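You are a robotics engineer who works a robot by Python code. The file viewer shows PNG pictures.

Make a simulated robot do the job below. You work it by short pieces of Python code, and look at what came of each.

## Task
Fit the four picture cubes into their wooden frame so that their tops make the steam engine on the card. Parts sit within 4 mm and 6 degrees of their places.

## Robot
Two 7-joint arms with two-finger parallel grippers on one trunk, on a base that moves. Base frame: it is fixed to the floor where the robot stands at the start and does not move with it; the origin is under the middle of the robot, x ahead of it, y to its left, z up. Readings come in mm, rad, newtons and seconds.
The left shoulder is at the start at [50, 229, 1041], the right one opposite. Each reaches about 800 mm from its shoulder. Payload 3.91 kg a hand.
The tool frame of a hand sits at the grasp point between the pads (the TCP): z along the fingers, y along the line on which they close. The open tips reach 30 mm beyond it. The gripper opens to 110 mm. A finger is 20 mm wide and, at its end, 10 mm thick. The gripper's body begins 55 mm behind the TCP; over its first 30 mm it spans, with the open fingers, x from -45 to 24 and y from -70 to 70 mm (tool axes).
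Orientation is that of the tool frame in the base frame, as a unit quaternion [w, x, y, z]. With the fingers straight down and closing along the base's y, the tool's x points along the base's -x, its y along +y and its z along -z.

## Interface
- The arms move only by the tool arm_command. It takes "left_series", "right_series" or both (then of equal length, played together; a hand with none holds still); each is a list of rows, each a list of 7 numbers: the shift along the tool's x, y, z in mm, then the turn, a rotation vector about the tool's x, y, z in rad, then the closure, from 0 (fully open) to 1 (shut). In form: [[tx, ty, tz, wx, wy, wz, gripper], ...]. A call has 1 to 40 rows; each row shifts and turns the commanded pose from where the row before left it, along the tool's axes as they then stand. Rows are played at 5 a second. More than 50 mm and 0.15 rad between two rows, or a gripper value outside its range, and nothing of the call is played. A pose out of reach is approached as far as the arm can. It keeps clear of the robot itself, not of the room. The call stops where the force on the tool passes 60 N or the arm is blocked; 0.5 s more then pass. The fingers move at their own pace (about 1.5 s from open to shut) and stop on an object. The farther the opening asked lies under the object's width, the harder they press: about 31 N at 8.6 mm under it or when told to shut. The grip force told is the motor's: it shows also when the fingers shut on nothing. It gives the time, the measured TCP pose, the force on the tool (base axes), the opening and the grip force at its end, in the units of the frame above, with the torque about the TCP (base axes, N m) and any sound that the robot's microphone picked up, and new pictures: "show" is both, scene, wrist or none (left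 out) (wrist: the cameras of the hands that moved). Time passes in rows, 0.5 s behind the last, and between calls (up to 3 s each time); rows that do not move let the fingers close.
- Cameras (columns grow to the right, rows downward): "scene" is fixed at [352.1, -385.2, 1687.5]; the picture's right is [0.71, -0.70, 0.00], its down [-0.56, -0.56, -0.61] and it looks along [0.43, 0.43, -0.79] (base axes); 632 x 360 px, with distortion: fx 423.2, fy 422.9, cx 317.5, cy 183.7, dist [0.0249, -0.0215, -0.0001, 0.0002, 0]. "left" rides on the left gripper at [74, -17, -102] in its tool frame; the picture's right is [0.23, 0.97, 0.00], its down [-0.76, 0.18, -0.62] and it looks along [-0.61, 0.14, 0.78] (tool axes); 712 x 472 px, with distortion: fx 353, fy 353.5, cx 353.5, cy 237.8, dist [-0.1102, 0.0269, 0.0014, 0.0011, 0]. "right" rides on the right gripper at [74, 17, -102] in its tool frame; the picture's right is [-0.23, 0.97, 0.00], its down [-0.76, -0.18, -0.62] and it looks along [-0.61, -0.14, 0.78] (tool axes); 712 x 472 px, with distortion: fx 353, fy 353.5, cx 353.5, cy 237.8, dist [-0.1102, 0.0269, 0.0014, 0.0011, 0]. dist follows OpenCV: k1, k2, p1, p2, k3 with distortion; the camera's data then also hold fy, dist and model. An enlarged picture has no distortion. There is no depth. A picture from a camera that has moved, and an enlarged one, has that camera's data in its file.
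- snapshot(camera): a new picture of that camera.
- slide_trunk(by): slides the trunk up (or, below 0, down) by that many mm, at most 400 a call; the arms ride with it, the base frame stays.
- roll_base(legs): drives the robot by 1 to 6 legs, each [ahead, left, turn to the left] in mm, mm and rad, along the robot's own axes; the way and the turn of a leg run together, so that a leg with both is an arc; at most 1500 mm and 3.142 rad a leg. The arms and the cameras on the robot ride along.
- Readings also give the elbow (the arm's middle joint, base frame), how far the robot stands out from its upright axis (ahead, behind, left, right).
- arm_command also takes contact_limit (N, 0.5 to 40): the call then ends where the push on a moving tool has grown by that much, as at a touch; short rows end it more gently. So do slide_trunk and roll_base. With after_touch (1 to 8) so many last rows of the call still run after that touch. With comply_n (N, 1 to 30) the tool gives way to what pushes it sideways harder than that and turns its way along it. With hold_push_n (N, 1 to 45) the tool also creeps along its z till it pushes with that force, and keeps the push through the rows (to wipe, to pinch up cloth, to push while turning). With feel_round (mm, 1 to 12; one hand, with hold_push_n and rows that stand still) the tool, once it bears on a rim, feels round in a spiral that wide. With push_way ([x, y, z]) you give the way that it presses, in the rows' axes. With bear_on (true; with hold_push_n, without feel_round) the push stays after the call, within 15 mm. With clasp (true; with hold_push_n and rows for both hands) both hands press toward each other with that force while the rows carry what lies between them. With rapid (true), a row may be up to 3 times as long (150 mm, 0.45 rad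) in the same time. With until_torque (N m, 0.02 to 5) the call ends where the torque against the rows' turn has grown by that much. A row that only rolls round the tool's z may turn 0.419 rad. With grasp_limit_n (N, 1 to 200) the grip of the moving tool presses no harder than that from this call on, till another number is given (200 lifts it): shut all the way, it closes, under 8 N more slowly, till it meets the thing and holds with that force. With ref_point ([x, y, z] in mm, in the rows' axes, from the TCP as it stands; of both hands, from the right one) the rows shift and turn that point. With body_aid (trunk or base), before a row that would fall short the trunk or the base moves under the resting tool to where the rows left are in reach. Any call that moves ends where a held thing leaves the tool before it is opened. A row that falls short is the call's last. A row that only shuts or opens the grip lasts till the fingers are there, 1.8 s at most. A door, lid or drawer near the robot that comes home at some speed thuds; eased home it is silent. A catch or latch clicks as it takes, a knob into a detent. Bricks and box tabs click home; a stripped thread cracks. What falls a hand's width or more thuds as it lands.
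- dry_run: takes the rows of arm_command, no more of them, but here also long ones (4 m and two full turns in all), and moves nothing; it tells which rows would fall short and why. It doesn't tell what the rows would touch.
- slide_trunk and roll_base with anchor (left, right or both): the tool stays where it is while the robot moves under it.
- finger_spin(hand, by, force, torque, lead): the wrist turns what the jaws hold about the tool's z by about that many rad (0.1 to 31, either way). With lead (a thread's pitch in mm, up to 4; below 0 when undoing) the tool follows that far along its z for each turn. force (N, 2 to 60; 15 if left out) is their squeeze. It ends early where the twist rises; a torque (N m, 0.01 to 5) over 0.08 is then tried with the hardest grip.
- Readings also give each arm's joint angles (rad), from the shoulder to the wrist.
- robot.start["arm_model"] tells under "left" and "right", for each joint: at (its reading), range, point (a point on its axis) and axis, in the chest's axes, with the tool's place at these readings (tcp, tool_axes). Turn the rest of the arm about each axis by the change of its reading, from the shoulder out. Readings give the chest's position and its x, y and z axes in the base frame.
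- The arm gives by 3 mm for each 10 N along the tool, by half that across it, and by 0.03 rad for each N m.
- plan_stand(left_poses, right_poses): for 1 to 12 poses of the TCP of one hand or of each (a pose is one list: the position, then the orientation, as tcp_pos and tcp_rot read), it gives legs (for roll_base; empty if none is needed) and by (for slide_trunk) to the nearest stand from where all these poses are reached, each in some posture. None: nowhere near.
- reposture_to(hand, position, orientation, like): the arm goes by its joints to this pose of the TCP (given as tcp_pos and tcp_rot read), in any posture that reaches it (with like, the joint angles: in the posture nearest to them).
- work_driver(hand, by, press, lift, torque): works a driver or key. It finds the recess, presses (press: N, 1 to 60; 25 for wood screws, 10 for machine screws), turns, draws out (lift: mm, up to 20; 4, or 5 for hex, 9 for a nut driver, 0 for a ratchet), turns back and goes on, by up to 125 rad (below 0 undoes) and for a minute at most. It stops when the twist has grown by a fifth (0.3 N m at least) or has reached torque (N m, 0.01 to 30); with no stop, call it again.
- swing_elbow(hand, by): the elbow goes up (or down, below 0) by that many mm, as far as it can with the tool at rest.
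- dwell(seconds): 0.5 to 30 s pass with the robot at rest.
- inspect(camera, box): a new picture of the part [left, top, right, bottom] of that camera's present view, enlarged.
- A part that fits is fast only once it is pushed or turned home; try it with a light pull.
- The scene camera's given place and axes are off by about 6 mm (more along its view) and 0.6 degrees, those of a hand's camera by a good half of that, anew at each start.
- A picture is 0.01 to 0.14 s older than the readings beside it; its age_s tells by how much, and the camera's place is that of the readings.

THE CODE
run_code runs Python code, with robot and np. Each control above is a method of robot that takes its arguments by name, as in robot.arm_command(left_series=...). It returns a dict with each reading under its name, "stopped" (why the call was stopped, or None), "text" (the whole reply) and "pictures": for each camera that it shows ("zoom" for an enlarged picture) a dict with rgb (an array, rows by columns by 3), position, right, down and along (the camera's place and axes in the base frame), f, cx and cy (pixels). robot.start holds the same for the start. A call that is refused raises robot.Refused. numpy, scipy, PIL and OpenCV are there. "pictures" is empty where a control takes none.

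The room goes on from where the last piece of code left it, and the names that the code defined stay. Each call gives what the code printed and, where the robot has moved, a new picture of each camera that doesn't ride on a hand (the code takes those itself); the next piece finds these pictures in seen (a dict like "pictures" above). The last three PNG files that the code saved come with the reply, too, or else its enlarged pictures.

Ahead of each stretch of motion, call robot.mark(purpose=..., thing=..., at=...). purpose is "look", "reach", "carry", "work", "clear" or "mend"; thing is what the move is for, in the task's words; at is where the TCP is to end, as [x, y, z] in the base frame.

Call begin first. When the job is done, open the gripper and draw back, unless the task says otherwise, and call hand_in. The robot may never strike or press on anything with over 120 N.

Request:
begin()

```text
The code runs in /workdir/runs/start0.
t: 0.0
left_tcp_pos: [504.9, 191.7, 1062.0]
left_tcp_rot: [0.0, 0.0, 1.0, 0.0]
left_wrist_force: [0.8, -0.7, -0.8]
left_ft_torque: [-0.02, 0.06, 0.01]
left_gripper_width: 109.8
left_gripper_force: 0.0
left_joint angles: [1.943, 0.583, -1.47, 1.34, -1.325, 1.932, -2.321]
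left_elbow: [304.2, 382.4, 1140.3]
right_tcp_pos: [378.6, -173.0, 1149.3]
right_tcp_rot: [0.0, 0.0, 1.0, 0.0]
right_wrist_force: [0.6, 0.2, -0.2]
right_ft_torque: [0.0, 0.0, 0.01]
right_gripper_width: 110.0
right_gripper_force: 0.1
right_joint angles: [2.244, 0.674, -1.482, 1.632, -0.967, 2.011, -2.019]
right_elbow: [247.3, -407.6, 1202.4]
trunk travel left (down, up): [-261.0, 242.0]
robot x, y, heading: [-3.0, -1.9, -0.001]
stands out: [553.0, 295.0, 449.0, 471.0]
chest position: [-0.1, -0.0, 1040.9]
chest axes: [[1.0, 0.0, 0.0], [0.0, 1.0, 0.0], [0.0, 0.0, 1.0]]
at 0 s; pictures: scene
```

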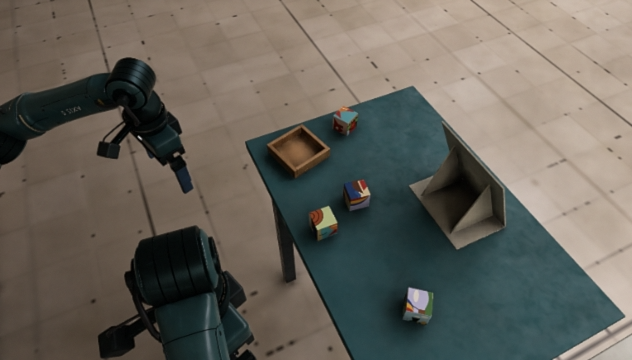

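```python
from PIL import Image
import json
print({k:v for k,v in robot.start.items() if k not in ('pictures','text')})
def save(p,name):
    Image.fromarray(p['rgb']).save(name)
s=robot.start['pictures']['scene']
print({k:v for k,v in s.items() if k!='rgb'})
r=robot.inspect(camera='scene',box=[240,80,450,260]); print(r['text']); z=r['pictures']['zoom']; print({k:v for k,v in z.items() if k!='rgb'}, z['rgb'].shape); save(z,'z1.png')
r=robot.snapshot(camera='left'); save(r['pictures']['left'],'l.png'); print({k:v for k,v in r['pictures']['left'].items() if k!='rgb'})
r=robot.snapshot(camera='right'); save(r['pictures']['right'],'r.png')
```

```text
{'stopped': None, 't': 0.0, 'left_tcp_pos': [504.9, 191.7, 1062.0], 'left_tcp_rot': [0.0, 0.0, 1.0, 0.0], 'left_wrist_force': [0.8, -0.7, -0.8], 'left_ft_torque': [-0.02, 0.06, 0.01], 'left_gripper_width': 109.8, 'left_gripper_force': 0.0, 'left_joint angles': [1.943, 0.583, -1.47, 1.34, -1.325, 1.932, -2.321], 'left_elbow': [304.2, 382.4, 1140.3], 'right_tcp_pos': [378.6, -173.0, 1149.3], 'right_tcp_rot': [0.0, 0.0, 1.0, 0.0], 'right_wrist_force': [0.6, 0.2, -0.2], 'right_ft_torque': [0.0, 0.0, 0.01], 'right_gripper_width': 110.0, 'right_gripper_force': 0.1, 'right_joint angles': [2.244, 0.674, -1.482, 1.632, -0.967, 2.011, -2.019], 'right_elbow': [247.3, -407.6, 1202.4], 'trunk travel left (down, up)': [-261.0, 242.0], 'robot x, y, heading': [-3.0, -1.9, -0.001], 'stands out': [553.0, 295.0, 449.0, 471.0], 'chest position': [-0.1, -0.0, 1040.9], 'chest axes': [[1.0, 0.0, 0.0], [0.0, 1.0, 0.0], [0.0, 0.0, 1.0]], 'arm_model': {'left': {'at': [1.94255, 0.58242, -1.46957, 1.34041, -1.32436, 1.93278, -2.32146], 'range': [[-1.15192, 2.96706], [-0.40143, 2.56563], [-2.56563, 2.56563], [0.03491, 2.51327], [-2.86234, 2.86234], [-2.00713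, 2.00713], [-3.00197, 3.00197]], 'point': [[50.0, 164.6, 0.0], [50.0, 229.0, 0.0], [122.4, 280.1, 28.2], [300.7, 382.9, 99.9], [374.9, 331.8, 138.5], [505.2, 192.4, 210.8], [505.2, 192.4, 155.8]], 'axis': [[0.0, -1.0, 0.0], [-0.3633, 0.0, 0.9317], [-0.7781, -0.55, -0.3034], [0.4131, -0.0843, -0.9068], [-0.6383, 0.6834, -0.3544], [0.7307, 0.6827, 0.0005], [-0.0005, -0.0001, 1.0]], 'slides': [False, False, False, False, False, False, False], 'tcp': [505.3, 192.4, 20.8], 'tool_axes': [[-1.0, -0.0008, -0.0005], [-0.0008, 1.0, 0.0001], [0.0005, 0.0001, -1.0]]}, 'right': {'at': [2.24397, 0.673, -1.48213, 1.63136, -0.96656, 2.00992, -2.0197], 'range': [[-1.15192, 2.96706], [-0.40143, 2.56563], [-2.56563, 2.56563], [0.03491, 2.51327], [-2.86234, 2.86234], [-2.00713, 2.00713], [-3.00197, 3.00197]], 'point': [[50.0, -164.6, 0.0], [50.0, -229.0, 0.0], [106.9, -287.0, 45.3], [248.1, -406.7, 160.2], [298.5, -339.9, 211.4], [378.6, -173.6, 298.3], [378.7, -173.6, 243.3]], 'axis': [[0.0, -1.0, 0.0], [0.6234, 0.0, -0.7819], [0.6114, -0.6234, 0.4875], [-0.6641, -0.0692, 0.7444], [0.3926, 0.8151, 0.426], [-0.9009, 0.434, -0.0001], [0.0005, 0.0007, -1.0]], 'slides': [False, False, False, False, False, False, False], 'tcp': [378.7, -173.5, 108.3], 'tool_axes': [[-1.0, -0.0001, -0.0005], [-0.0001, 1.0, 0.0007], [0.0005, 0.0007, -1.0]]}}}
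{'position': array([ 352.1, -385.2, 1687.5]), 'right': array([ 0.7097, -0.7045,  0.    ]), 'down': array([-0.5599, -0.5641, -0.6069]), 'along': array([ 0.4276,  0.4307, -0.7948]), 'f': 423.2, 'cx': 317.5, 'cy': 183.7, 'fy': 422.9, 'dist': array([ 0.0249, -0.0215, -0.0001,  0.0002,  0.    ]), 'model': 'radial', 'age_s': 0.1}
1.99 times; it has an f, cx and cy of its own
{'position': array([ 352.1, -385.2, 1687.5]), 'right': array([ 0.7097, -0.7045,  0.    ]), 'down': array([-0.5599, -0.5641, -0.6069]), 'along': array([ 0.4276,  0.4307, -0.7948]), 'f': 841.0, 'cx': 261.6, 'cy': 205.7, 'age_s': 0.1} (357, 632, 3)
{'position': array([ 431.9,  175.6, 1163. ]), 'right': array([-2.299e-01,  9.733e-01, -3.000e-04]), 'down': array([0.7606, 0.1798, 0.6238]), 'along': array([ 0.6071,  0.1432, -0.7816]), 'f': 353.0, 'cx': 353.5, 'cy': 237.8, 'fy': 353.5, 'dist': array([-0.1102,  0.0269,  0.0014,  0.0011,  0.    ]), 'model': 'radial', 'age_s': 0.04}
at 0 s; pictures: z1.png, l.png, r.png
```

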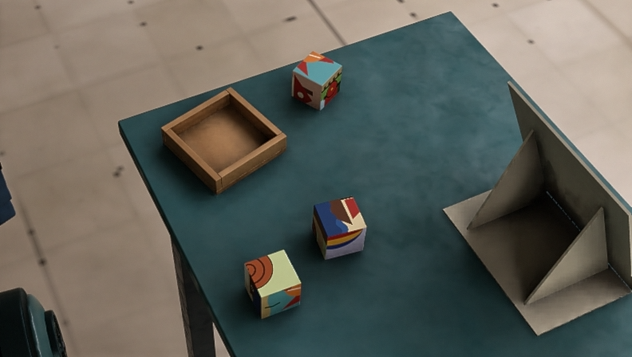

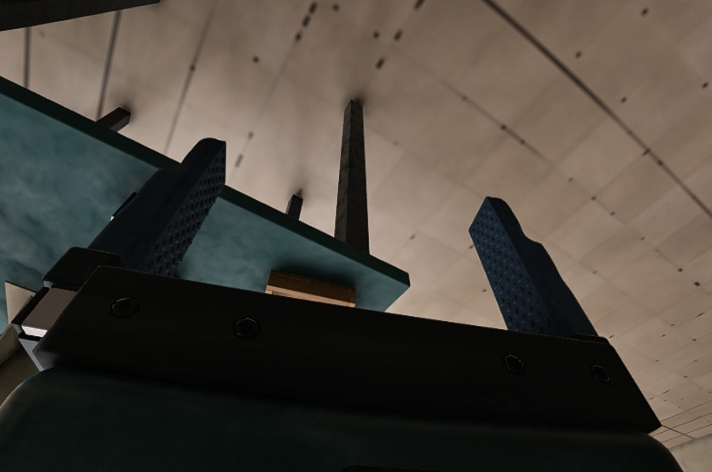

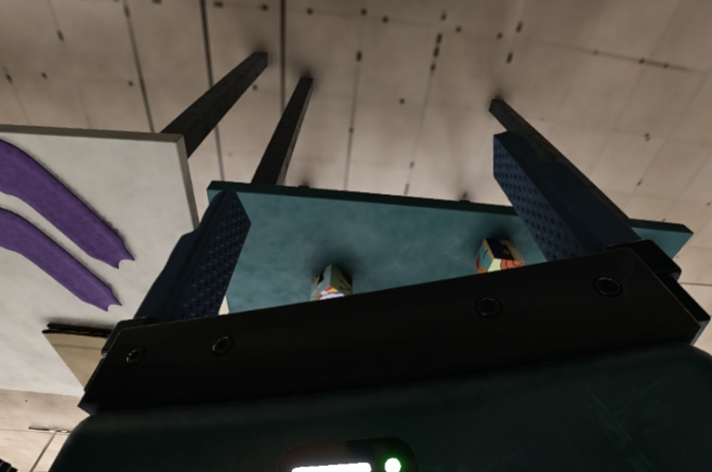

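```python
def zoom(cam,box,name=None):
    r=robot.inspect(camera=cam,box=box); z=r['pictures']['zoom']
    if name: save(z,name)
    return z
import cv2
zs=[]
for c in [(345,121),(357,194),(323,222),(418,305)]:
    z=zoom('scene',[c[0]-40,c[1]-23,c[0]+40,c[1]+23]); zs.append(z); print(z['rgb'].shape,z['f'])
im=np.vstack([np.hstack([zs[0]['rgb'],zs[1]['rgb']]),np.hstack([zs[2]['rgb'],zs[3]['rgb']])])
Image.fromarray(im).save('cubes.png')
zst=zoom('scene',[370,110,560,260],'stand.png')
zfr=zoom('scene',[245,118,350,182],'frame.png')
```

```text
(357, 632, 3) 3287.3
(357, 632, 3) 3287.3
(357, 632, 3) 3287.3
(357, 632, 3) 3293.1
at 0 s; pictures: cubes.png, stand.png, frame.png
```

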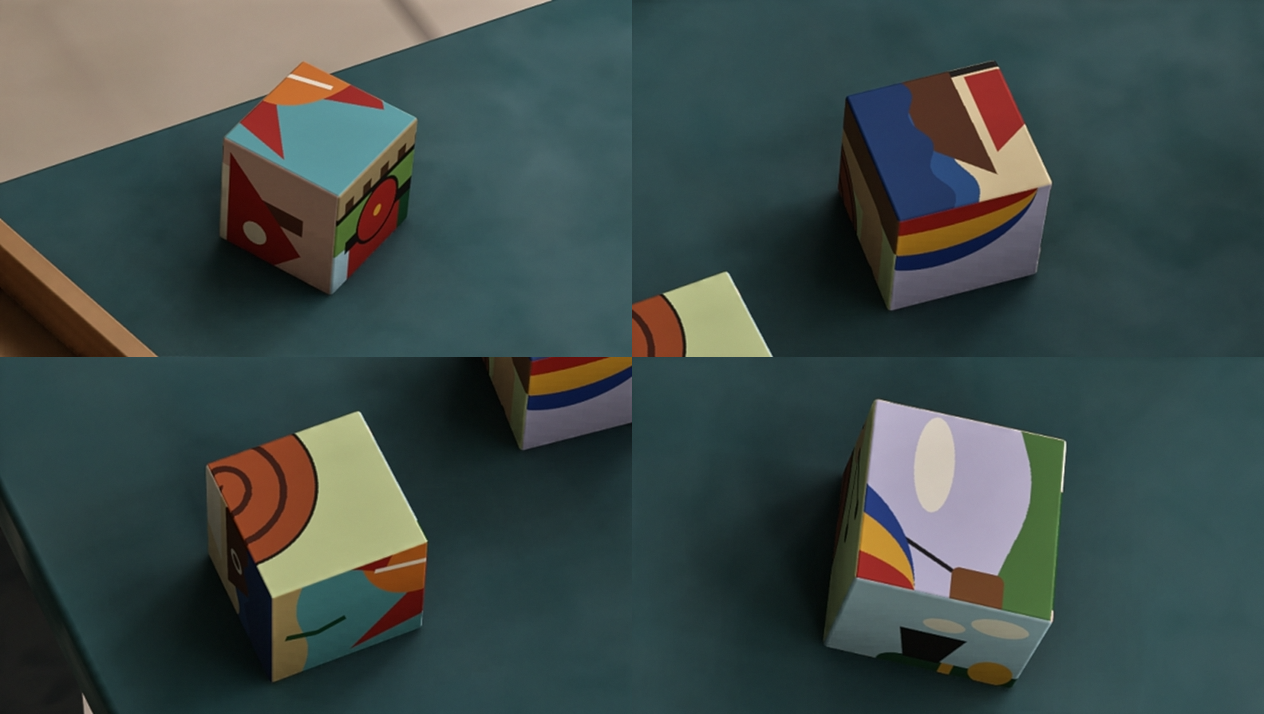

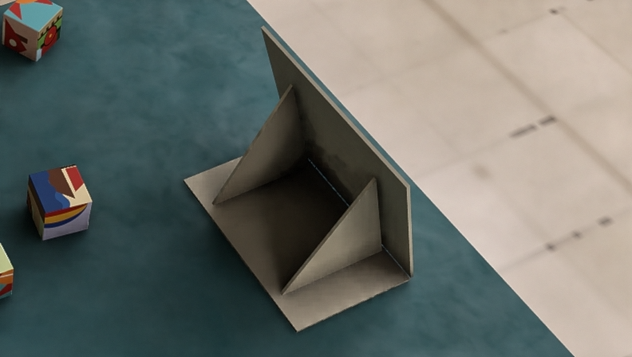

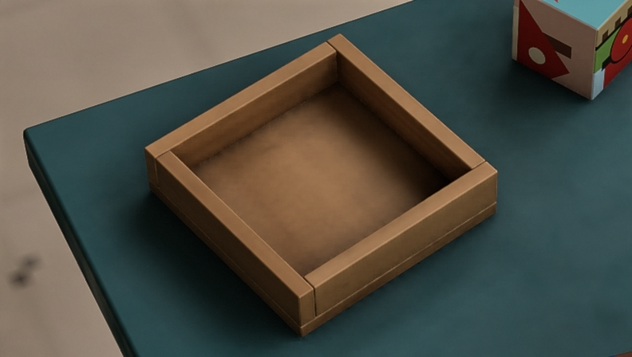

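```python
from scipy.spatial.transform import Rotation as Rot
from scipy.optimize import least_squares
np.set_printoptions(precision=2,suppress=True)
def camR(p): return np.array([p['right'],p['down'],p['along']],float)
def ray(p,u,v):
    if 'dist' in p and p['dist'] is not None:
        K=np.array([[p['f'],0,p['cx']],[0,p.get('fy',p['f']),p['cy']],[0,0,1]])
        x,y=cv2.undistortPointsIter(np.array([[[u,v]]],float),K,np.array(p['dist'],float),None,None,(3,100,1e-9))[0,0]
    else:
        x=(u-p['cx'])/p['f']; y=(v-p['cy'])/p.get('fy',p['f'])
    d=camR(p).T@np.array([x,y,1]); return np.array(p['position'],float),d/np.linalg.norm(d)
def proj(p,X):
    X=np.atleast_2d(np.array(X,float)); c=(X-np.array(p['position']))@camR(p).T
    x=c[:,0]/c[:,2]; y=c[:,1]/c[:,2]
    if 'dist' in p and p['dist'] is not None:
        k1,k2,p1,p2,k3=p['dist']; r2=x*x+y*y; f=1+k1*r2+k2*r2*r2+k3*r2**3
        x,y=x*f+2*p1*x*y+p2*(r2+2*x*x), y*f+p1*(r2+2*y*y)+2*p2*x*y
    return np.c_[p['cx']+p['f']*x,p['cy']+p.get('fy',p['f'])*y]
def onz(p,u,v,z):
    o,d=ray(p,u,v); return o+d*(z-o[2])/d[2]
def tri(obs):
    A=np.zeros((3,3));b=np.zeros(3)
    rs=[ray(*o) for o in obs]
    for o,d in rs:
        M=np.eye(3)-np.outer(d,d);A+=M;b+=M@o
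    X=np.linalg.solve(A,b)
    return X,[np.linalg.norm(np.cross(X-o,d)) for o,d in rs]
S0=robot.snapshot(camera='scene')['pictures']['scene']
L0=robot.snapshot(camera='left')['pictures']['left']
R0=robot.snapshot(camera='right')['pictures']['right']
zl=zoom('left',[250,230,430,330],'zl.png')
zr1=zoom('right',[460,220,540,280],'zr1.png')
zr2=zoom('right',[290,250,370,310],'zr2.png')
print(tri([(zfr,24,130),(L0,409,283),(R0,693,232)]))
```

```text
(array([785.46, 348.73, 796.48]), [np.float64(6.221269937395362), np.float64(5.750375369730696), np.float64(5.494283025285039)])
at 0 s; pictures: zl.png, zr1.png, zr2.png
```

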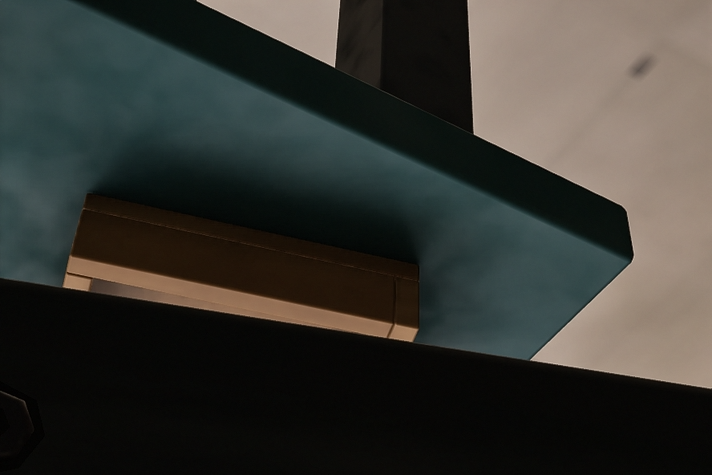

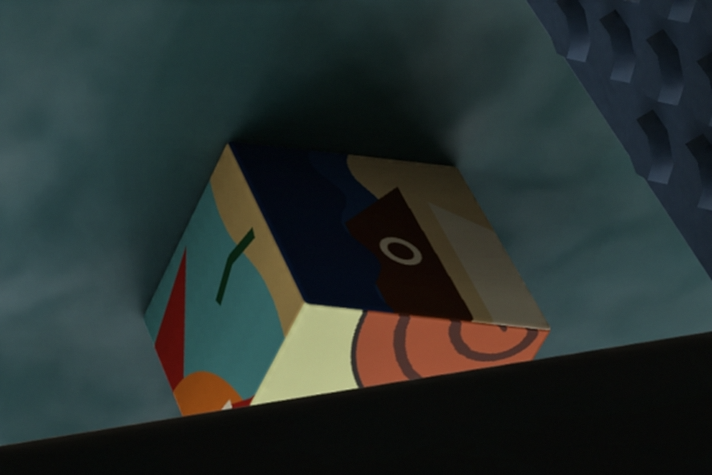

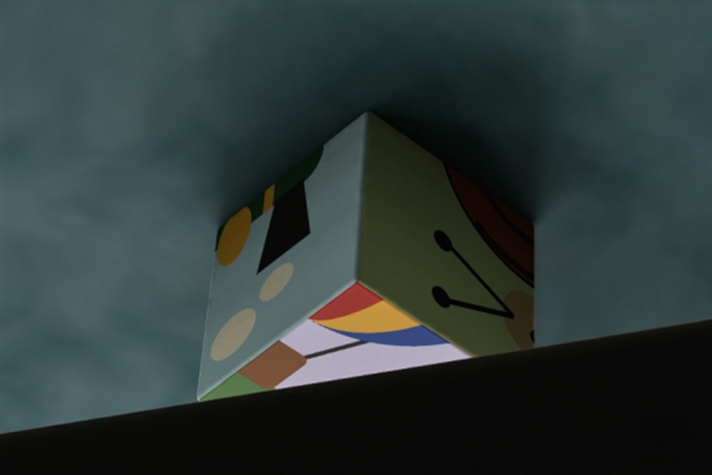

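```python
zA,zB,zC,zD=zs
# C corners
print('C', tri([(zC,272,597-357),(zr1,305,302)]), tri([(zC,273,681-357),(zr1,229,143)]), tri([(zC,206,466-357),(zr1,550,329)]), tri([(zC,421,627-357),(zr1,145,318)]),sep='\n')
print('D', tri([(zD,858-632,578-357),(zr2,358,281)]), tri([(zD,824-632,645-357),(zr2,367,110)]), tri([(zD,1053-632,620-357),(zr2,197,401)]),sep='\n')
print('F', tri([(zfr,303,335),(zl,88,193)]), tri([(zfr,300,296),(zl,66,273)]), tri([(zfr,145,149),(zl,419,328)]), tri([(zfr,24,130),(zl,633,260)]),sep='\n')
```

```text
C
(array([710.04, -23.95, 845.83]), [np.float64(0.18720734284822796), np.float64(0.18720734284829013)])
(array([711.06, -23.52, 793.63]), [np.float64(0.05096054730742712), np.float64(0.05096054730736744)])
(array([728.59,  23.91, 845.9 ]), [np.float64(0.7531282263349665), np.float64(0.7531282263350096)])
(array([756.82, -42.94, 795.75]), [np.float64(0.3219021283908307), np.float64(0.32190212839078225)])
D
(array([ 700.84, -287.45,  854.52]), [np.float64(0.148269480484651), np.float64(0.14826948048468758)])
(array([ 699.93, -287.17,  804.51]), [np.float64(0.8536434598168668), np.float64(0.8536434598168973)])
(array([ 726.62, -329.89,  856.46]), [np.float64(0.32502521944107066), np.float64(0.325025219441175)])
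F
(array([793.48, 143.47, 807.6 ]), [np.float64(3.8052479788732128), np.float64(3.805247978872981)])
(array([792.66, 141.75, 843.63]), [np.float64(0.8409065154322101), np.float64(0.8409065154326812)])
(array([806.63, 268.27, 832.5 ]), [np.float64(2.2911562402642764), np.float64(2.291156240264219)])
(array([790.43, 349.44, 796.26]), [np.float64(2.550836775191005), np.float64(2.5508367751911463)])
at 0 s; pictures: none, as the robot has not moved
```

```python
ZT=800
def cube_pts(x,y,yaw,a,z0):
    c,s=np.cos(yaw),np.sin(yaw)
    P=[]
    for zz in (a,0):
        for (i,j) in [(-1,-1),(1,-1),(1,1),(-1,1)]:
            P.append([x+(c*i-s*j)*a/2,y+(s*i+c*j)*a/2,z0+zz])
    return np.array(P)
obs={'A':(zA,{0:(338,196),1:(416,118),2:(303,61),3:(225,138),4:(331,294),5:(408,216),7:(220,237)}),
'B':(zB,{0:(899-632,221),1:(1051-632,183),2:(996-632,61),3:(846-632,97),4:(890-632,310),5:(1037-632,272),7:(839-632,190)}),
'C':(zC,{0:(272,597-357),1:(427,541-357),2:(359,411-357),3:(206,466-357),4:(273,681-357),5:(421,627-357)}),
'D':(zD,{0:(858-632,578-357),1:(1053-632,620-357),2:(1066-632,440-357),3:(876-632,400-357),4:(824-632,645-357),5:(1013-632,686-357)})}
cubes={}
for k,(z,o) in obs.items():
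    idx=list(o); uv=np.array([o[i] for i in idx])
    p0=onz(z,*uv[:4].mean(0),850)
    f=lambda q:(proj(z,cube_pts(q[0],q[1],q[2],q[3],ZT)[idx])-uv).ravel()
    s=least_squares(f,[p0[0],p0[1],-0.3,50]); cubes[k]=s.x
    print(k,s.x[:2],np.degrees(s.x[2]),s.x[3],np.abs(s.fun).max())
print('frame top',[onz(zfr,*q,836) for q in [(300,296),(497,171),(339,34),(145,149)]])
print('frame bottom',[onz(zfr,*q,800) for q in [(303,335),(496,211),(150,190)]])
print('frame inner',[onz(zfr,*q,836) for q in [(304,275),(473,169),(336,50),(170,151)]])
print('table',[onz(S0,*q,800) for q in [(246,142),(413,86),(625,316),(352,359),(550,359)]])
print('stand base',[onz(zst,*q,803) for q in [(184,180),(297,331),(412,277),(309,158)]])
for q in [(408,185),(262,27)]:
    print([onz(zst,*q,zz) for zz in (900,950,1000)])
```

```text
A [1033.54  187.95] 8.503358186867516 50.644671803407846 1.4631097628663383
B [859.96 -11.84] -27.971357337154323 50.58974105373188 1.299996900586052
C [740.76 -12.  ] -21.7239276138152 50.473989107339385 1.187598405017411
D [ 737.37 -294.43] -57.83039041074461 50.395494332053445 2.2952472356487874
frame top [array([797.43, 147.26, 836.  ]), array([918.08, 137.19, 836.  ]), array([928.15, 258.8 , 836.  ]), array([806.67, 268.07, 836.  ])]
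frame bottom [array([800.95, 151.21, 800.  ]), array([922.49, 141.  , 800.  ]), array([809.52, 272.78, 800.  ])]
frame inner [array([807.36, 155.2 , 836.  ]), array([910.77, 146.28, 836.  ]), array([919.24, 251.61, 836.  ]), array([814.45, 258.49, 836.  ])]
table [array([790.35, 345.56, 800.  ]), array([1322.83,  159.7 ,  800.  ]), array([1043.01, -613.15,  800.  ]), array([ 567.7 , -265.91,  800.  ]), array([ 848.43, -543.03,  800.  ])]
stand base [array([993.65, -78.94, 803.  ]), array([ 923.77, -272.87,  803.  ]), array([1060.02, -320.38,  803.  ]), array([1117.4 , -158.33,  803.  ])]
[array([1073.41, -270.16,  900.  ]), array([1027.61, -277.46,  950.  ]), array([ 981.81, -284.77, 1000.  ])]
[array([1153.81,  -42.27,  900.  ]), array([1102.91,  -64.05,  950.  ]), array([1052.01,  -85.82, 1000.  ])]
at 0 s; pictures: none, as the robot has not moved
```

```python
AM=robot.start['arm_model']
def rodr(a,t):
    K=np.array([[0,-a[2],a[1]],[a[2],0,-a[0]],[-a[1],a[0],0]]); return np.eye(3)+np.sin(t)*K+(1-np.cos(t))*K@K
MD={}
for h in AM:
    m=AM[h]; ax=np.array(m['axis']); ax/=np.linalg.norm(ax,axis=1)[:,None]
    MD[h]=dict(at=np.array(m['at']),rng=np.array(m['range']),pt=np.array(m['point']),ax=ax,tcp=np.array(m['tcp']),R=Rot.from_matrix(np.array(m['tool_axes']).T).as_matrix())
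def fk(h,q):
    m=MD[h]; R=np.eye(3); t=np.zeros(3); P=[];A=[]
    for i in range(7):
        P.append(R@m['pt'][i]+t); A.append(R@m['ax'][i])
        Ri=rodr(m['ax'][i],q[i]-m['at'][i]); ti=m['pt'][i]-Ri@m['pt'][i]
        t=R@ti+t; R=R@Ri
    return R@m['tcp']+t,R@m['R'],np.array(P),np.array(A)
for h in MD:
    p,R,P,A=fk(h,np.zeros(7)); print(h,p,'\n',R,'\n',np.c_[P,A])
def rect(z,P4,n=250):
    uv=proj(z,P4).astype(np.float32)
    H=cv2.getPerspectiveTransform(uv,np.float32([[0,0],[n,0],[n,n],[0,n]]))
    return cv2.warpPerspective(z['rgb'],H,(n,n),flags=cv2.INTER_CUBIC)
PA=cube_pts(*cubes['A'],ZT);PD=cube_pts(*cubes['D'],ZT)
fA=rect(zA,PA[[5,4,0,1]]); fD=rect(zD,PD[[0,1,5,4]])
im=np.zeros((500,500,3),np.uint8); im[:250,:250]=fD; im[250:,250:]=fA
Image.fromarray(im).save('eng.png')
```

```text
left [  50.07  228.92 -800.04] 
 [[-1.  0.  0.]
 [ 0.  1.  0.]
 [-0.  0. -1.]] 
 [[  50.    164.6     0.      0.     -1.      0.  ]
 [  50.    229.      0.      1.      0.      0.  ]
 [  49.98  228.94  -93.     -0.      0.      1.  ]
 [  69.92  228.94 -310.02   -0.     -1.      0.  ]
 [  49.97  228.97 -405.99   -0.      0.      1.  ]
 [  50.    228.9  -610.04   -0.     -1.      0.  ]
 [  50.02  228.92 -665.04   -0.     -0.      1.  ]]
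right [  49.8  -229.01 -800.04] 
 [[-1. -0. -0.]
 [-0.  1.  0.]
 [ 0.  0. -1.]] 
 [[  50.   -164.6     0.      0.     -1.      0.  ]
 [  50.   -229.      0.     -1.      0.      0.  ]
 [  49.94 -229.02  -93.03   -0.     -0.     -1.  ]
 [  69.89 -229.07 -309.98    0.     -1.      0.  ]
 [  49.9  -229.1  -406.02   -0.     -0.     -1.  ]
 [  49.88 -229.1  -610.04   -0.     -1.      0.  ]
 [  49.88 -229.02 -665.04   -0.      0.     -1.  ]]
at 0 s; pictures: eng.png
```

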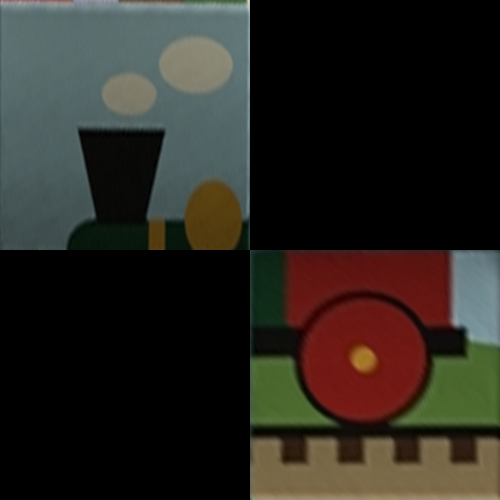

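```python
import warnings; warnings.filterwarnings('ignore')
R0T=np.diag([-1.,1,-1]); D2=np.radians
def Rz(t): return rodr([0,0,1],t)
def Ry(t): return rodr([0,1,0],t)
def Rx(t): return rodr([1,0,0],t)
def unit(v): v=np.array(v,float); return v/np.linalg.norm(v)
def azv(a): return np.array([np.cos(D2(a)),np.sin(D2(a)),0])
UP=np.array([0,0,1.])
_q4=np.linspace(0.14,2.51,400); _d=np.array([np.linalg.norm(np.array([20,0,-310])+Ry(-q)@np.array([-20,0,-300])) for q in _q4])
PH=np.linspace(-np.pi,np.pi,73)[:-1]
def ik_all(h,p,R,base):
    # base: x,y,heading,chest z ; returns q (n,7), margin, elbow (world)
    Rb=Rz(base[2]); o=np.array([base[0],base[1],base[3]])
    pc=Rb.T@(np.array(p)-o); Rc=Rb.T@R; sg=1 if h=='left' else -1
    S=np.array([50,229*sg,0]); W=pc-190*Rc[:,2]; d=np.linalg.norm(W-S)
    if d>_d[0] or d<_d[-1]: return None,d
    q4=np.interp(-d,-_d,_q4); w0=np.array([20,0,-310])+Ry(-q4)@np.array([-20,0,-300]); n=(W-S)/d
    Ra=Rot.align_vectors([n],[unit(w0)])[0]
    Rs=Rot.from_rotvec(PH[:,None]*n)*Ra
    e=Rs.as_euler('YXZ'); Rw=(Rs*Rot.from_rotvec([0,-q4,0])).inv()*Rot.from_matrix(Rc@R0T.T); w=Rw.as_euler('ZYZ')
    el=(Rs.apply([20,0,-310])+S)@Rb.T+o
    Q=[];E=[]
    for e_ in (e,np.c_[e[:,0]+np.pi,np.pi-e[:,1],e[:,2]+np.pi]):
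        for w_ in (w,np.c_[w[:,0]+np.pi,-w[:,1],w[:,2]+np.pi]):
            q=np.c_[-e_[:,0],sg*e_[:,1],sg*e_[:,2],np.full(len(e),q4),sg*w_[:,0],-w_[:,1],sg*w_[:,2]]
            Q.append((q+np.pi)%(2*np.pi)-np.pi);E.append(el)
    Q=np.vstack(Q);E=np.vstack(E); rg=MD[h]['rng']
    mg=np.minimum(Q-rg[:,0],rg[:,1]-Q).min(1)
    return (Q,mg,E),d
def best(h,p,R,base,pos6=True):
    s,d=ik_all(h,p,R,base)
    if s is None: return -1-(d-610)/100,None,None,d
    Q,mg,E=s; mg=np.where(E[:,2]>900,mg,-1)
    if pos6: mg=np.where(Q[:,5]>0,mg,-1)
    i=mg.argmax(); return mg[i],Q[i],E[i],d
def toolR(az,tilt,camup=True):
    # tool z points toward azimuth az, tilted by tilt from straight down; camera on the az side if camup
    z=azv(az)*np.sin(D2(tilt))-UP*np.cos(D2(tilt)); x=azv(az)*np.cos(D2(tilt))+UP*np.sin(D2(tilt))
    if not camup: x=-x
    return np.c_[x,np.cross(z,x),z]
def quat(R): q=Rot.from_matrix(R).as_quat(); return [q[3],q[0],q[1],q[2]]
def qmat(q): return Rot.from_quat([q[1],q[2],q[3],q[0]]).as_matrix()
print(best('right',[378.6,-173,1149.3],R0T,(0,0,0,1041)))
FC=np.array([865,206,0]);FY=-4.6
fx,fy=azv(FY),azv(FY+90)
slot={'TL':FC+26*fx+26*fy,'TR':FC+26*fx-26*fy,'BL':FC-26*fx+26*fy,'BR':FC-26*fx-26*fy}
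def tipose(tip,R): return np.array(tip)-30*R[:,2],R
def cc(k): return np.array([*cubes[k][:2],825.])
for base in [(430,100,D2(-19),1100),(430,100,D2(-19),1200),(420,60,0,1120),(450,120,0,1120)]:
    print(base)
    for h in ('right','left'):
      for nm,c,az,sl,azp in [('D',cc('D'),32,'TL',[FY]),('A',cc('A'),98.5,'BR',[FY+180]),('C',cc('C'),158.3,'TR',[FY,FY+90,FY+180,FY-90])]:
        for cu in (True,False):
            o=[best(h,*tipose(c,toolR(az,t,cu)),base) for t in (35,45,55)]
            o2=[best(h,*tipose(slot[sl]+[0,0,845],toolR(a,-45,cu)),base) for a in azp]
            print(' ',h,nm,cu,'pick',[(round(float(x[0]),2),int(x[3])) for x in o],'place',[(round(float(x[0]),2),int(x[3])) for x in o2])
```

```text
(np.float64(0.2593707760819557), array([ 2.66,  0.6 , -2.07,  1.63, -0.72,  1.75, -2.26]), array([ 181.81, -390.02, 1271.65]), np.float64(447.32186398610116))
(430, 100, np.float64(-0.33161255787892263), 1100)
  right D True pick [(0.4, 336), (0.42, 339), (0.45, 348)] place [(-2.31, 740)]
  right D False pick [(0.4, 336), (0.42, 339), (0.45, 348)] place [(-2.31, 740)]
  right A True pick [(-1.75, 684), (-1.75, 685), (-1.79, 688)] place [(0.07, 441)]
  right A False pick [(-1.75, 684), (-1.75, 685), (-1.79, 688)] place [(0.07, 441)]
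  right C True pick [(0.58, 470), (0.5, 501), (0.39, 529)] place [(-2.04, 714), (-1.8, 689), (0.08, 473), (0.41, 508)]
  right C False pick [(0.58, 470), (0.5, 501), (0.39, 529)] place [(-2.04, 714), (-1.8, 689), (0.08, 473), (0.41, 508)]
  left D True pick [(-1.63, 672), (-1.8, 689), (-1.97, 706)] place [(0.28, 512)]
  left D False pick [(-1.63, 672), (-1.8, 689), (-1.97, 706)] place [(0.28, 512)]
  left A True pick [(0.33, 561), (0.21, 582), (0.1, 604)] place [(3.15, 194)]
  left A False pick [(0.33, 561), (0.21, 582), (0.1, 604)] place [(3.15, 194)]
  left C True pick [(0.54, 481), (0.45, 512), (0.33, 541)] place [(0.32, 519), (0.52, 364), (0.03, 234), (0.25, 438)]
  left C False pick [(0.54, 481), (0.45, 512), (0.33, 541)] place [(0.32, 519), (0.52, 364), (0.03, 234), (0.01, 438)]
(430, 100, np.float64(-0.33161255787892263), 1200)
  right D True pick [(0.57, 376), (0.61, 385), (0.67, 401)] place [(-2.51, 760)]
  right D False pick [(0.57, 376), (0.61, 385), (0.67, 401)] place [(-2.51, 760)]
  right A True pick [(-1.96, 705), (-2.0, 709), (-2.07, 717)] place [(0.1, 474)]
  right A False pick [(-1.96, 705), (-2.0, 709), (-2.07, 717)] place [(0.1, 474)]
  right C True pick [(0.58, 500), (0.5, 533), (0.37, 565)] place [(-2.25, 734), (-2.01, 710), (0.06, 503), (0.36, 536)]
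  right C False pick [(0.58, 500), (0.5, 533), (0.37, 565)] place [(-2.25, 734), (-2.01, 710), (0.06, 503), (0.36, 536)]
  left D True pick [(-1.84, 694), (-2.04, 713), (-2.24, 734)] place [(0.38, 541)]
  left D False pick [(-1.84, 694), (-2.04, 713), (-2.24, 734)] place [(0.38, 541)]
  left A True pick [(0.41, 586), (-1.01, 611), (-1.26, 636)] place [(0.12, 260)]
  left A False pick [(0.42, 586), (-1.01, 611), (-1.26, 636)] place [(0.12, 260)]
  left C True pick [(0.52, 510), (0.42, 544), (0.3, 576)] place [(0.38, 547), (0.68, 403), (0.08, 291), (0.3, 471)]
  left C False pick [(0.52, 510), (0.42, 544), (0.3, 576)] place [(0.38, 547), (0.68, 403), (0.08, 291), (-0.0, 471)]
(420, 60, 0, 1120)
  right D True pick [(0.17, 275), (0.21, 284), (0.27, 300)] place [(-1.95, 705)]
  right D False pick [(0.17, 275), (0.21, 284), (0.27, 300)] place [(-1.95, 705)]
  right A True pick [(-1.27, 637), (-1.26, 636), (-1.29, 639)] place [(0.22, 437)]
  right A False pick [(-1.27, 637), (-1.26, 636), (-1.29, 639)] place [(0.22, 437)]
  right C True pick [(0.67, 419), (0.65, 449), (0.56, 478)] place [(-1.65, 674), (-1.63, 672), (0.26, 461), (0.46, 465)]
  right C False pick [(0.67, 419), (0.65, 449), (0.56, 478)] place [(-1.65, 674), (-1.63, 672), (0.26, 461), (0.73, 465)]
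  left D True pick [(-1.7, 679), (-1.84, 693), (-1.99, 708)] place [(0.1, 594)]
  left D False pick [(-1.7, 679), (-1.84, 693), (-1.99, 708)] place [(0.1, 594)]
  left A True pick [(-1.25, 634), (-1.45, 654), (-1.64, 674)] place [(0.12, 260)]
  left A False pick [(-1.25, 634), (-1.45, 654), (-1.64, 674)] place [(0.12, 260)]
  left C True pick [(0.24, 533), (0.14, 566), (-0.01, 596)] place [(0.09, 599), (0.89, 449), (0.21, 305), (0.29, 500)]
  left C False pick [(0.24, 533), (0.14, 566), (-0.01, 596)] place [(0.09, 599), (0.89, 449), (0.21, 305), (0.22, 500)]
(450, 120, 0, 1120)
  right D True pick [(0.29, 306), (0.34, 319), (0.41, 338)] place [(-1.39, 648)]
  right D False pick [(0.29, 306), (0.34, 319), (0.41, 338)] place [(-1.39, 648)]
  right A True pick [(0.43, 589), (0.47, 591), (0.48, 596)] place [(0.29, 373)]
  right A False pick [(0.43, 589), (0.47, 591), (0.48, 596)] place [(0.29, 373)]
  right C True pick [(0.58, 379), (0.62, 411), (0.55, 442)] place [(-1.11, 620), (-0.26, 608), (0.37, 398), (0.42, 416)]
  right C False pick [(0.58, 379), (0.62, 411), (0.55, 442)] place [(-1.11, 620), (-0.26, 608), (0.37, 398), (0.74, 416)]
  left D True pick [(-2.21, 731), (-2.37, 746), (-2.53, 762)] place [(0.19, 576)]
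  left D False pick [(-2.21, 731), (-2.37, 746), (-2.53, 762)] place [(0.19, 576)]
  left A True pick [(-1.22, 632), (-1.44, 654), (-1.66, 676)] place [(0.14, 266)]
  left A False pick [(-1.22, 632), (-1.44, 654), (-1.66, 676)] place [(0.14, 266)]
  left C True pick [(0.07, 554), (-0.04, 585), (-1.05, 614)] place [(0.18, 586), (0.75, 419), (0.29, 306), (0.2, 512)]
  left C False pick [(0.07, 554), (-0.04, 585), (-1.05, 614)] place [(0.18, 586), (0.75, 419), (0.29, 306), (0.14, 512)]
at 0 s; pictures: none, as the robot has not moved
```

```python
from scipy.spatial.transform import Slerp
ST=dict(robot.start)
CMD={h:(np.array(ST[h+'_tcp_pos'],float),qmat(ST[h+'_tcp_rot'])) for h in ('left','right')}
GR={'left':0.,'right':0.}
def rows_from(start,poses,gs):
    p,R=start; rows=[]
    for (p2,R2),g in zip(poses,gs):
        rows.append([*map(float,R.T@(p2-p)),*map(float,Rot.from_matrix(R.T@R2).as_rotvec()),float(g)]); p,R=p2,R2
    return rows
def emu(h,base,poses,cur=(0,0,0,1041)):
    Rb=Rz(cur[2])@Rz(base[2]).T; o=np.array([base[0],base[1],base[3]]); oc=np.array([cur[0],cur[1],cur[3]])
    ps=[(Rb@(np.array(p,float)-o)+oc,Rb@R) for p,R in poses]
    return robot.dry_run(**{h+'_series':rows_from(CMD[h],ps,[0]*len(ps))})
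def upz(P,dz): return (P[0]+[0,0,dz],P[1])
def back(P,d): return (P[0]-d*P[1][:,2],P[1])
look=(np.array([1075,-30,1125.]),toolR(90,30))
pA=tipose(cc('A'),toolR(98.5,45)); qA=tipose(slot['BR']+[0,0,842],toolR(FY+180,-45))
pD=tipose(cc('D'),toolR(32,58)); qD=tipose(slot['TL']+[0,0,842],toolR(FY,-32))
pC=tipose(cc('C'),toolR(158.3,45))
for base in [(430,150,D2(10),1120),(440,150,D2(12),1150),(440,150,D2(12),1041)]:
    print(base,[(round(float(x[0]),2),int(x[3])) for x in [best('right',*P,base) for P in (look,pA,qA,pC,pD,qD)]])
    print(emu('right',base,[look,back(pA,80),pA,upz(pA,80),upz(qA,80),qA,back(qA,60),back(pC,80),pC])['text'])
    print(emu('right',base,[look,upz(pD,100),pD,upz(pD,80),upz(qD,80),qD])['text'])
```

```text
(430, 150, np.float64(0.17453292519943295), 1120) [(0.42, 584), (0.84, 564), (0.39, 331), (0.59, 391), (0.4, 376), (0.41, 575)]
every row is in reach
right hand would fall short: row 5, 6 (row 5: joint 4 at its end (1 is at the shoulder); short by 429.0 mm and 1.257 rad; another posture of the arm reaches the last pose; with body_aid the robot looks for a place from which the rows are in reach)
(440, 150, np.float64(0.20943951023931956), 1150) [(0.52, 559), (0.91, 555), (0.36, 333), (0.61, 387), (0.48, 392), (0.49, 564)]
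every row is in reach
right hand would fall short: row 5, 6 (row 5: joint 4 at its end (1 is at the shoulder); short by 434.0 mm and 1.274 rad; another posture of the arm reaches the last pose; with body_aid the robot looks for a place from which the rows are in reach)
(440, 150, np.float64(0.20943951023931956), 1041) [(0.27, 596), (0.94, 532), (0.26, 299), (0.48, 354), (0.23, 346), (0.44, 551)]
every row is in reach
right hand would fall short: row 2, 3, 4, 5 (row 2: joint 2 at its end (1 is at the shoulder); short by 29.0 mm and 0.07 rad; another posture of the arm reaches the last pose; with body_aid the robot looks for a place from which the rows are in reach)
at 0 s; pictures: scene
```

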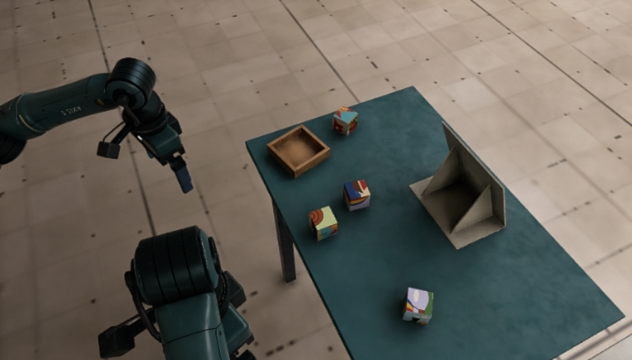

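```python
from scipy.ndimage import gaussian_filter1d
VM,WM=46.,0.14
def metric(P,Rr):
    d=np.linalg.norm(np.diff(P,axis=0),axis=1)/VM; w=(Rr[:-1].inv()*Rr[1:]).magnitude()/WM
    return np.r_[0,np.cumsum(np.maximum(d,w)+1e-9)]
def dense(start,vias,sm=0.8):
    P=np.array([start[0]]+[v[0] for v in vias],float); Rr=Rot.from_matrix([start[1]]+[v[1] for v in vias])
    m=metric(P,Rr); s=np.linspace(0,m[-1],400)
    Pd=np.c_[tuple(np.interp(s,m,P[:,i]) for i in range(3))]; Q=Slerp(m,Rr)(s).as_quat()
    for i in range(1,len(Q)):
        if Q[i]@Q[i-1]<0: Q[i]=-Q[i]
    if len(vias)>1 and sm>0:
        X=np.c_[Pd,Q]; n=len(X); Xe=np.vstack([2*X[0]-X[:0:-1],X,2*X[-1]-X[-2::-1]])
        X=gaussian_filter1d(Xe,min(sm/(s[1]-s[0]),90),axis=0)[n-1:2*n-1]; Pd,Q=X[:,:3],X[:,3:]
    Rd=Rot.from_quat(Q); return Pd,Rd,metric(Pd,Rd)
def profile(n,ra=2,rd=3):
    t=np.arange(n)+0.5; v=np.minimum(1,np.minimum(t/ra,(n-t)/rd)); return np.cumsum(v)/v.sum(),v.max()/v.sum()
def plan(hv,n=None,speed=1.,grip=None,sm=0.8):
    D={h:dense(CMD[h],v,sm) for h,v in hv.items()}; L=max(d[2][-1] for d in D.values())
    if n is None:
        n=2
        while profile(n)[1]*L>speed: n+=1
    fr=profile(n)[0]; out={}
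    for h,(P,Rr,m) in D.items():
        s=np.clip(fr*m[-1],0,m[-1]); Rs=Slerp(m,Rr)(s).as_matrix(); Ps=np.c_[tuple(np.interp(s,m,P[:,i]) for i in range(3))]
        g=(grip or {}).get(h,GR[h])
        gs=[g(f) for f in fr] if callable(g) else [g]*n
        out[h+'_series']=rows_from(CMD[h],list(zip(Ps,Rs)),gs)
    return out
def meas(h): return np.array(ST[h+'_tcp_pos'],float),qmat(ST[h+'_tcp_rot'])
def report(r,hs):
    print('t',r.get('t'),'stopped',r['stopped'],{k:v for k,v in r.items() if 'sound' in k})
    for h in hs:
        p,R=meas(h)
        print(' ',h,'pos',p,'err',p-CMD[h][0],'roterr(deg)',np.degrees(Rot.from_matrix(R@CMD[h][1].T).as_rotvec()),'F',ST[h+'_wrist_force'],'w',ST[h+'_gripper_width'],'gf',ST[h+'_gripper_force'],'\n   q',ST[h+'_joint angles'],'elbow',ST[h+'_elbow'])
def play(series,**kw):
    r=robot.arm_command(**series,**kw); ST.update(r)
    hs=[k[:-7] for k in series]
    for h in hs:
        p,R=CMD[h]
        for row in series[h+'_series']:
            p=p+R@np.array(row[:3]); R=R@Rot.from_rotvec(row[3:6]).as_matrix()
        CMD[h]=(p,R); GR[h]=series[h+'_series'][-1][6]
    report(r,hs)
    if r['stopped']:
        print(r['text'])
        for h in hs: CMD[h]=meas(h)
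    return r
def gw(w): return float(np.clip(1-w/110,0,1))
def pickpose(c,az,tilt,depth=15,hgt=0,camup=True):
    # c cube centre; tool points toward az (into the engine face); tip centre lies 'depth' behind that face
    return tipose(np.array(c)-azv(az)*(25-depth)+UP*hgt,toolR(az,tilt,camup))
pD=pickpose(cc('D'),32.2,58,15,-2)
preD=upz(back(pD,60),25)
s=plan({'right':[preD]},grip={'right':gw(80)}); print(len(s['right_series']),preD[0]); print(robot.dry_run(**s)['text'])
BASE=(440,150,D2(12),1041)
def rel(P,base=BASE): return (Rz(-base[2])@(np.array(P[0],float)-[base[0],base[1],base[3]-1041]),Rz(-base[2])@P[1])
carry=(np.array([900,40,1000.]),toolR(10,-25))
for zc in (1041,1100,1150):
    b=(440,150,D2(12),zc)
    ps=[preD,pD,upz(pD,60)]+[rel(P,b) for P in (upz(carry,zc-1041),upz(qD,70),qD,upz(qD,80),back(pA,80),pA,upz(pA,80),upz(qA,80),qA)]
    print(zc,robot.dry_run(right_series=rows_from(CMD['right'],ps,[0]*len(ps)))['text'])
f1=zoom('right',[150,180,300,280],'f1.png'); f2=zoom('right',[450,120,600,220],'f2.png')
```

```text
22 [ 664.32 -340.43  895.69]
every row is in reach
1041 every row is in reach
1100 every row is in reach
1150 every row is in reach
at 0 s; pictures: scene, f1.png, f2.png
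```

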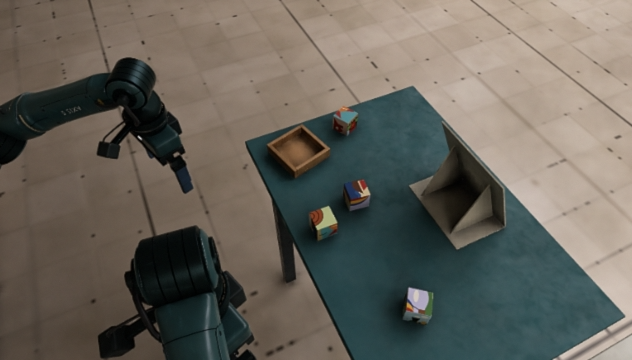

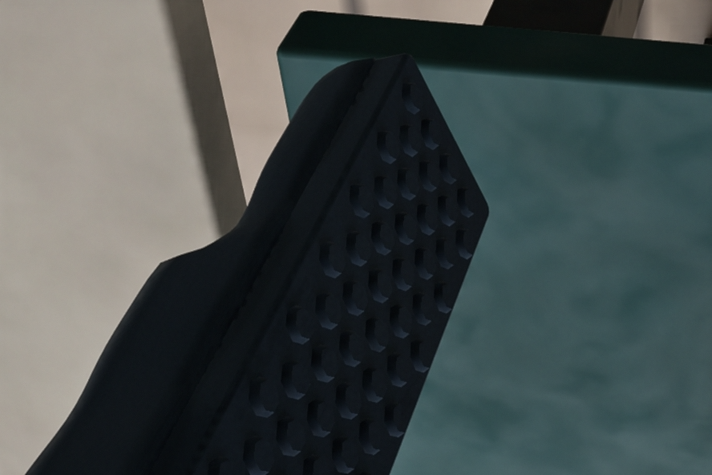

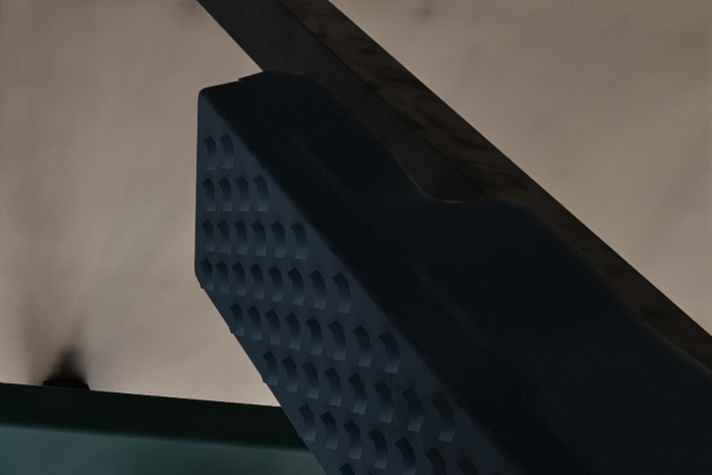

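```python
ft=onz(R0,258,55,0); print('white table foot',ft)
for zz in (700,750,800,850,900): print(zz,onz(R0,183,140,zz),onz(R0,198,225,zz))
print('own table feet',onz(R0,307,78,0),onz(R0,497,100,0),onz(L0,353,100,0),onz(S0,290,281,0))
print('other',onz(L0,160,2,0),onz(L0,0,28,0),onz(L0,0,28,400))
p,R=meas('right')
for z,y in ((f1,-55),(f2,55)): print(proj(z,[p+R@[10,y,30],p+R@[-10,y,30]]))
g1=zoom('left',[130,125,280,225],'f1.png'); g2=zoom('left',[440,180,590,280],'f2.png')
p,R=meas('left')
for z,y in ((g1,-55),(g2,55)): print(proj(z,[p+R@[10,y,30],p+R@[-10,y,30]]))
T0={h:meas(h) for h in ('left','right')}
```

```text
white table foot [ 454.06 -514.21    0.  ]
700 [ 462.15 -488.03  700.  ] [ 630.85 -549.14  700.  ]
750 [ 447.82 -457.99  750.  ] [ 601.23 -513.56  750.  ]
800 [ 433.5  -427.94  800.  ] [ 571.61 -477.97  800.  ]
850 [ 419.18 -397.9   850.  ] [ 541.99 -442.38  850.  ]
900 [ 404.86 -367.85  900.  ] [ 512.37 -406.8   900.  ]
own table feet [ 565.46 -378.56    0.  ] [783.38 256.33   0.  ] [776.99 254.94   0.  ] [808.85 241.21   0.  ]
other [ 612.76 -359.66    0.  ] [ 776.29 -870.89    0.  ] [ 657.84 -510.96  400.  ]
[[381.24  59.69]
 [467.13 222.07]]
[[160.05  99.01]
 [159.13 290.75]]
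[[437.84  61.02]
 [438.93 258.71]]
[[181.21  57.96]
 [ 95.25 219.3 ]]
at 0 s; pictures: f1.png, f2.png
```

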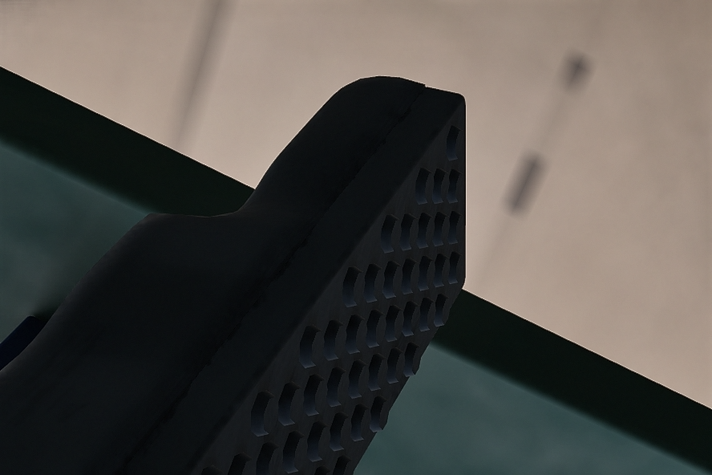

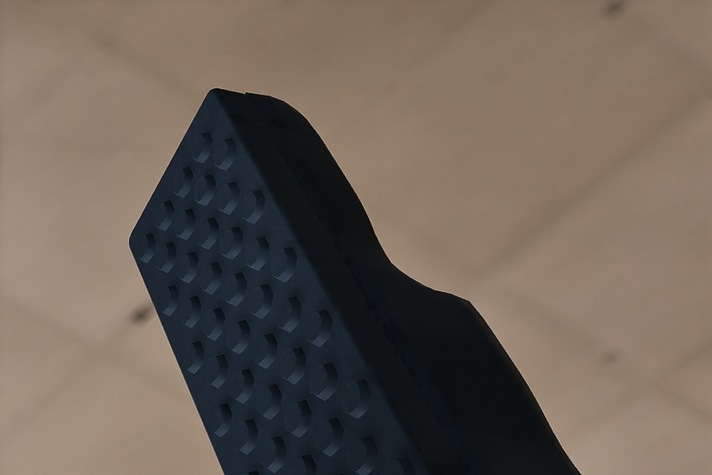

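```python
robot.mark(purpose='reach',thing='picture cube (engine top-left quarter)',at=[float(v) for v in pD[0]])
r=play(plan({'right':[preD]},grip={'right':gw(80)}),show='wrist')
R1=r['pictures']['right']; save(R1,'r.png'); print(r['text'])
def zoomat(cam,p,X,mar=8,name=None):
    uv=proj(p,X); H,W=p['rgb'].shape[:2]
    b=[max(0,uv[:,0].min()-mar),max(0,uv[:,1].min()-mar),min(W,uv[:,0].max()+mar),min(H,uv[:,1].max()+mar)]
    return zoom(cam,[int(v) for v in b],name)
zD1=zoomat('right',R1,cube_pts(*cubes['D'],ZT),25,'z.png')
```

```text
t 4.9 stopped None {}
  right pos [ 665.3 -341.2  896.3] err [ 0.98 -0.77  0.61] roterr(deg) [-0.05  0.11 -0.08] F [-0.7, -0.2, 0.0] w 80.2 gf 0.1 
   q [1.611, 0.995, -1.784, 1.244, -0.894, 0.494, -0.714] elbow [236.3, -478.3, 1044.2]
t: 4.9
left_tcp_pos: [504.9, 191.7, 1062.0]
left_tcp_rot: [0.0, 0.0, 1.0, 0.0]
left_wrist_force: [-0.7, 0.2, 0.3]
left_ft_torque: [0.01, 0.0, -0.03]
left_gripper_width: 109.8
left_gripper_force: 0.0
left_joint angles: [1.943, 0.583, -1.47, 1.34, -1.325, 1.932, -2.321]
left_elbow: [304.2, 382.4, 1140.3]
right_tcp_pos: [665.3, -341.2, 896.3]
right_tcp_rot: [-0.134, 0.841, 0.242, 0.465]
right_wrist_force: [-0.7, -0.2, 0.0]
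right_ft_torque: [0.02, 0.02, 0.01]
right_gripper_width: 80.2
right_gripper_force: 0.1
right_joint angles: [1.611, 0.995, -1.784, 1.244, -0.894, 0.494, -0.714]
right_elbow: [236.3, -478.3, 1044.2]
right joints allow a turn about the tool's z of: [4.363, -2.443]
trunk travel left (down, up): [-261.0, 242.0]
robot x, y, heading: [-3.0, -1.9, -0.001]
stands out: [717.0, 295.0, 449.0, 541.0]
chest position: [-0.1, -0.0, 1041.1]
chest axes: [[1.0, 0.0, 0.0], [0.0, 1.0, 0.0], [0.0, 0.0, 1.0]]
at 5 s; pictures: scene, r.png, z.png
```

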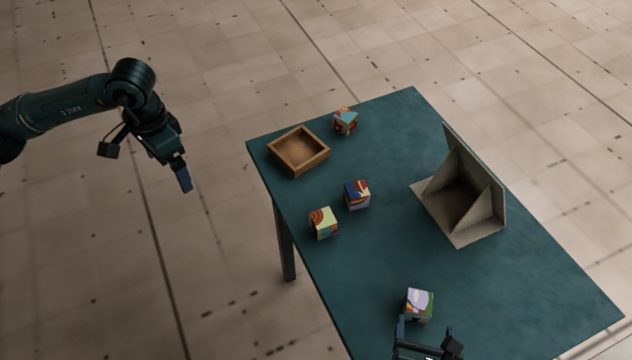

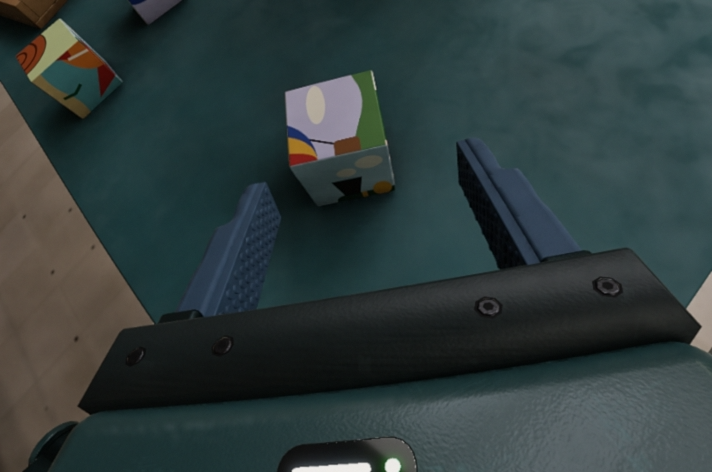

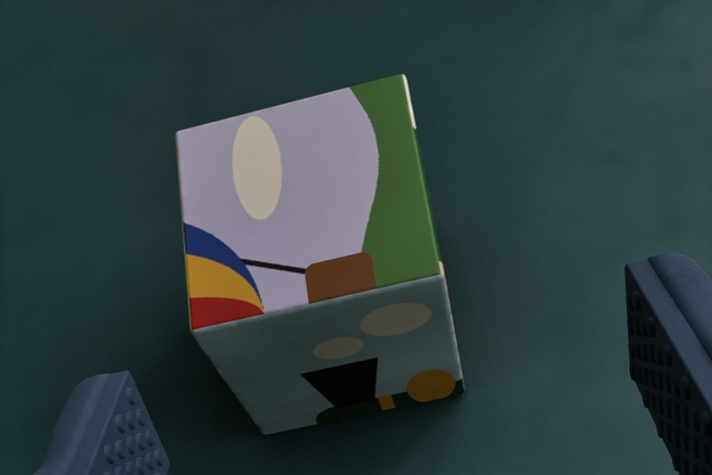

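```python
T1=meas('right')
zC1=zoom('right',[10,10,135,125],'a.png')
zF1=zoom('scene',[380,300,480,358],'b.png')
p,R=T1
print(proj(zF1,[p+R@[x,y,30] for y in (-40,40) for x in (10,-10)]))
```

```text
[[137.46 101.26]
 [125.25 153.21]
 [398.98 159.57]
 [384.28 211.7 ]]
at 5 s; pictures: a.png, b.png
```

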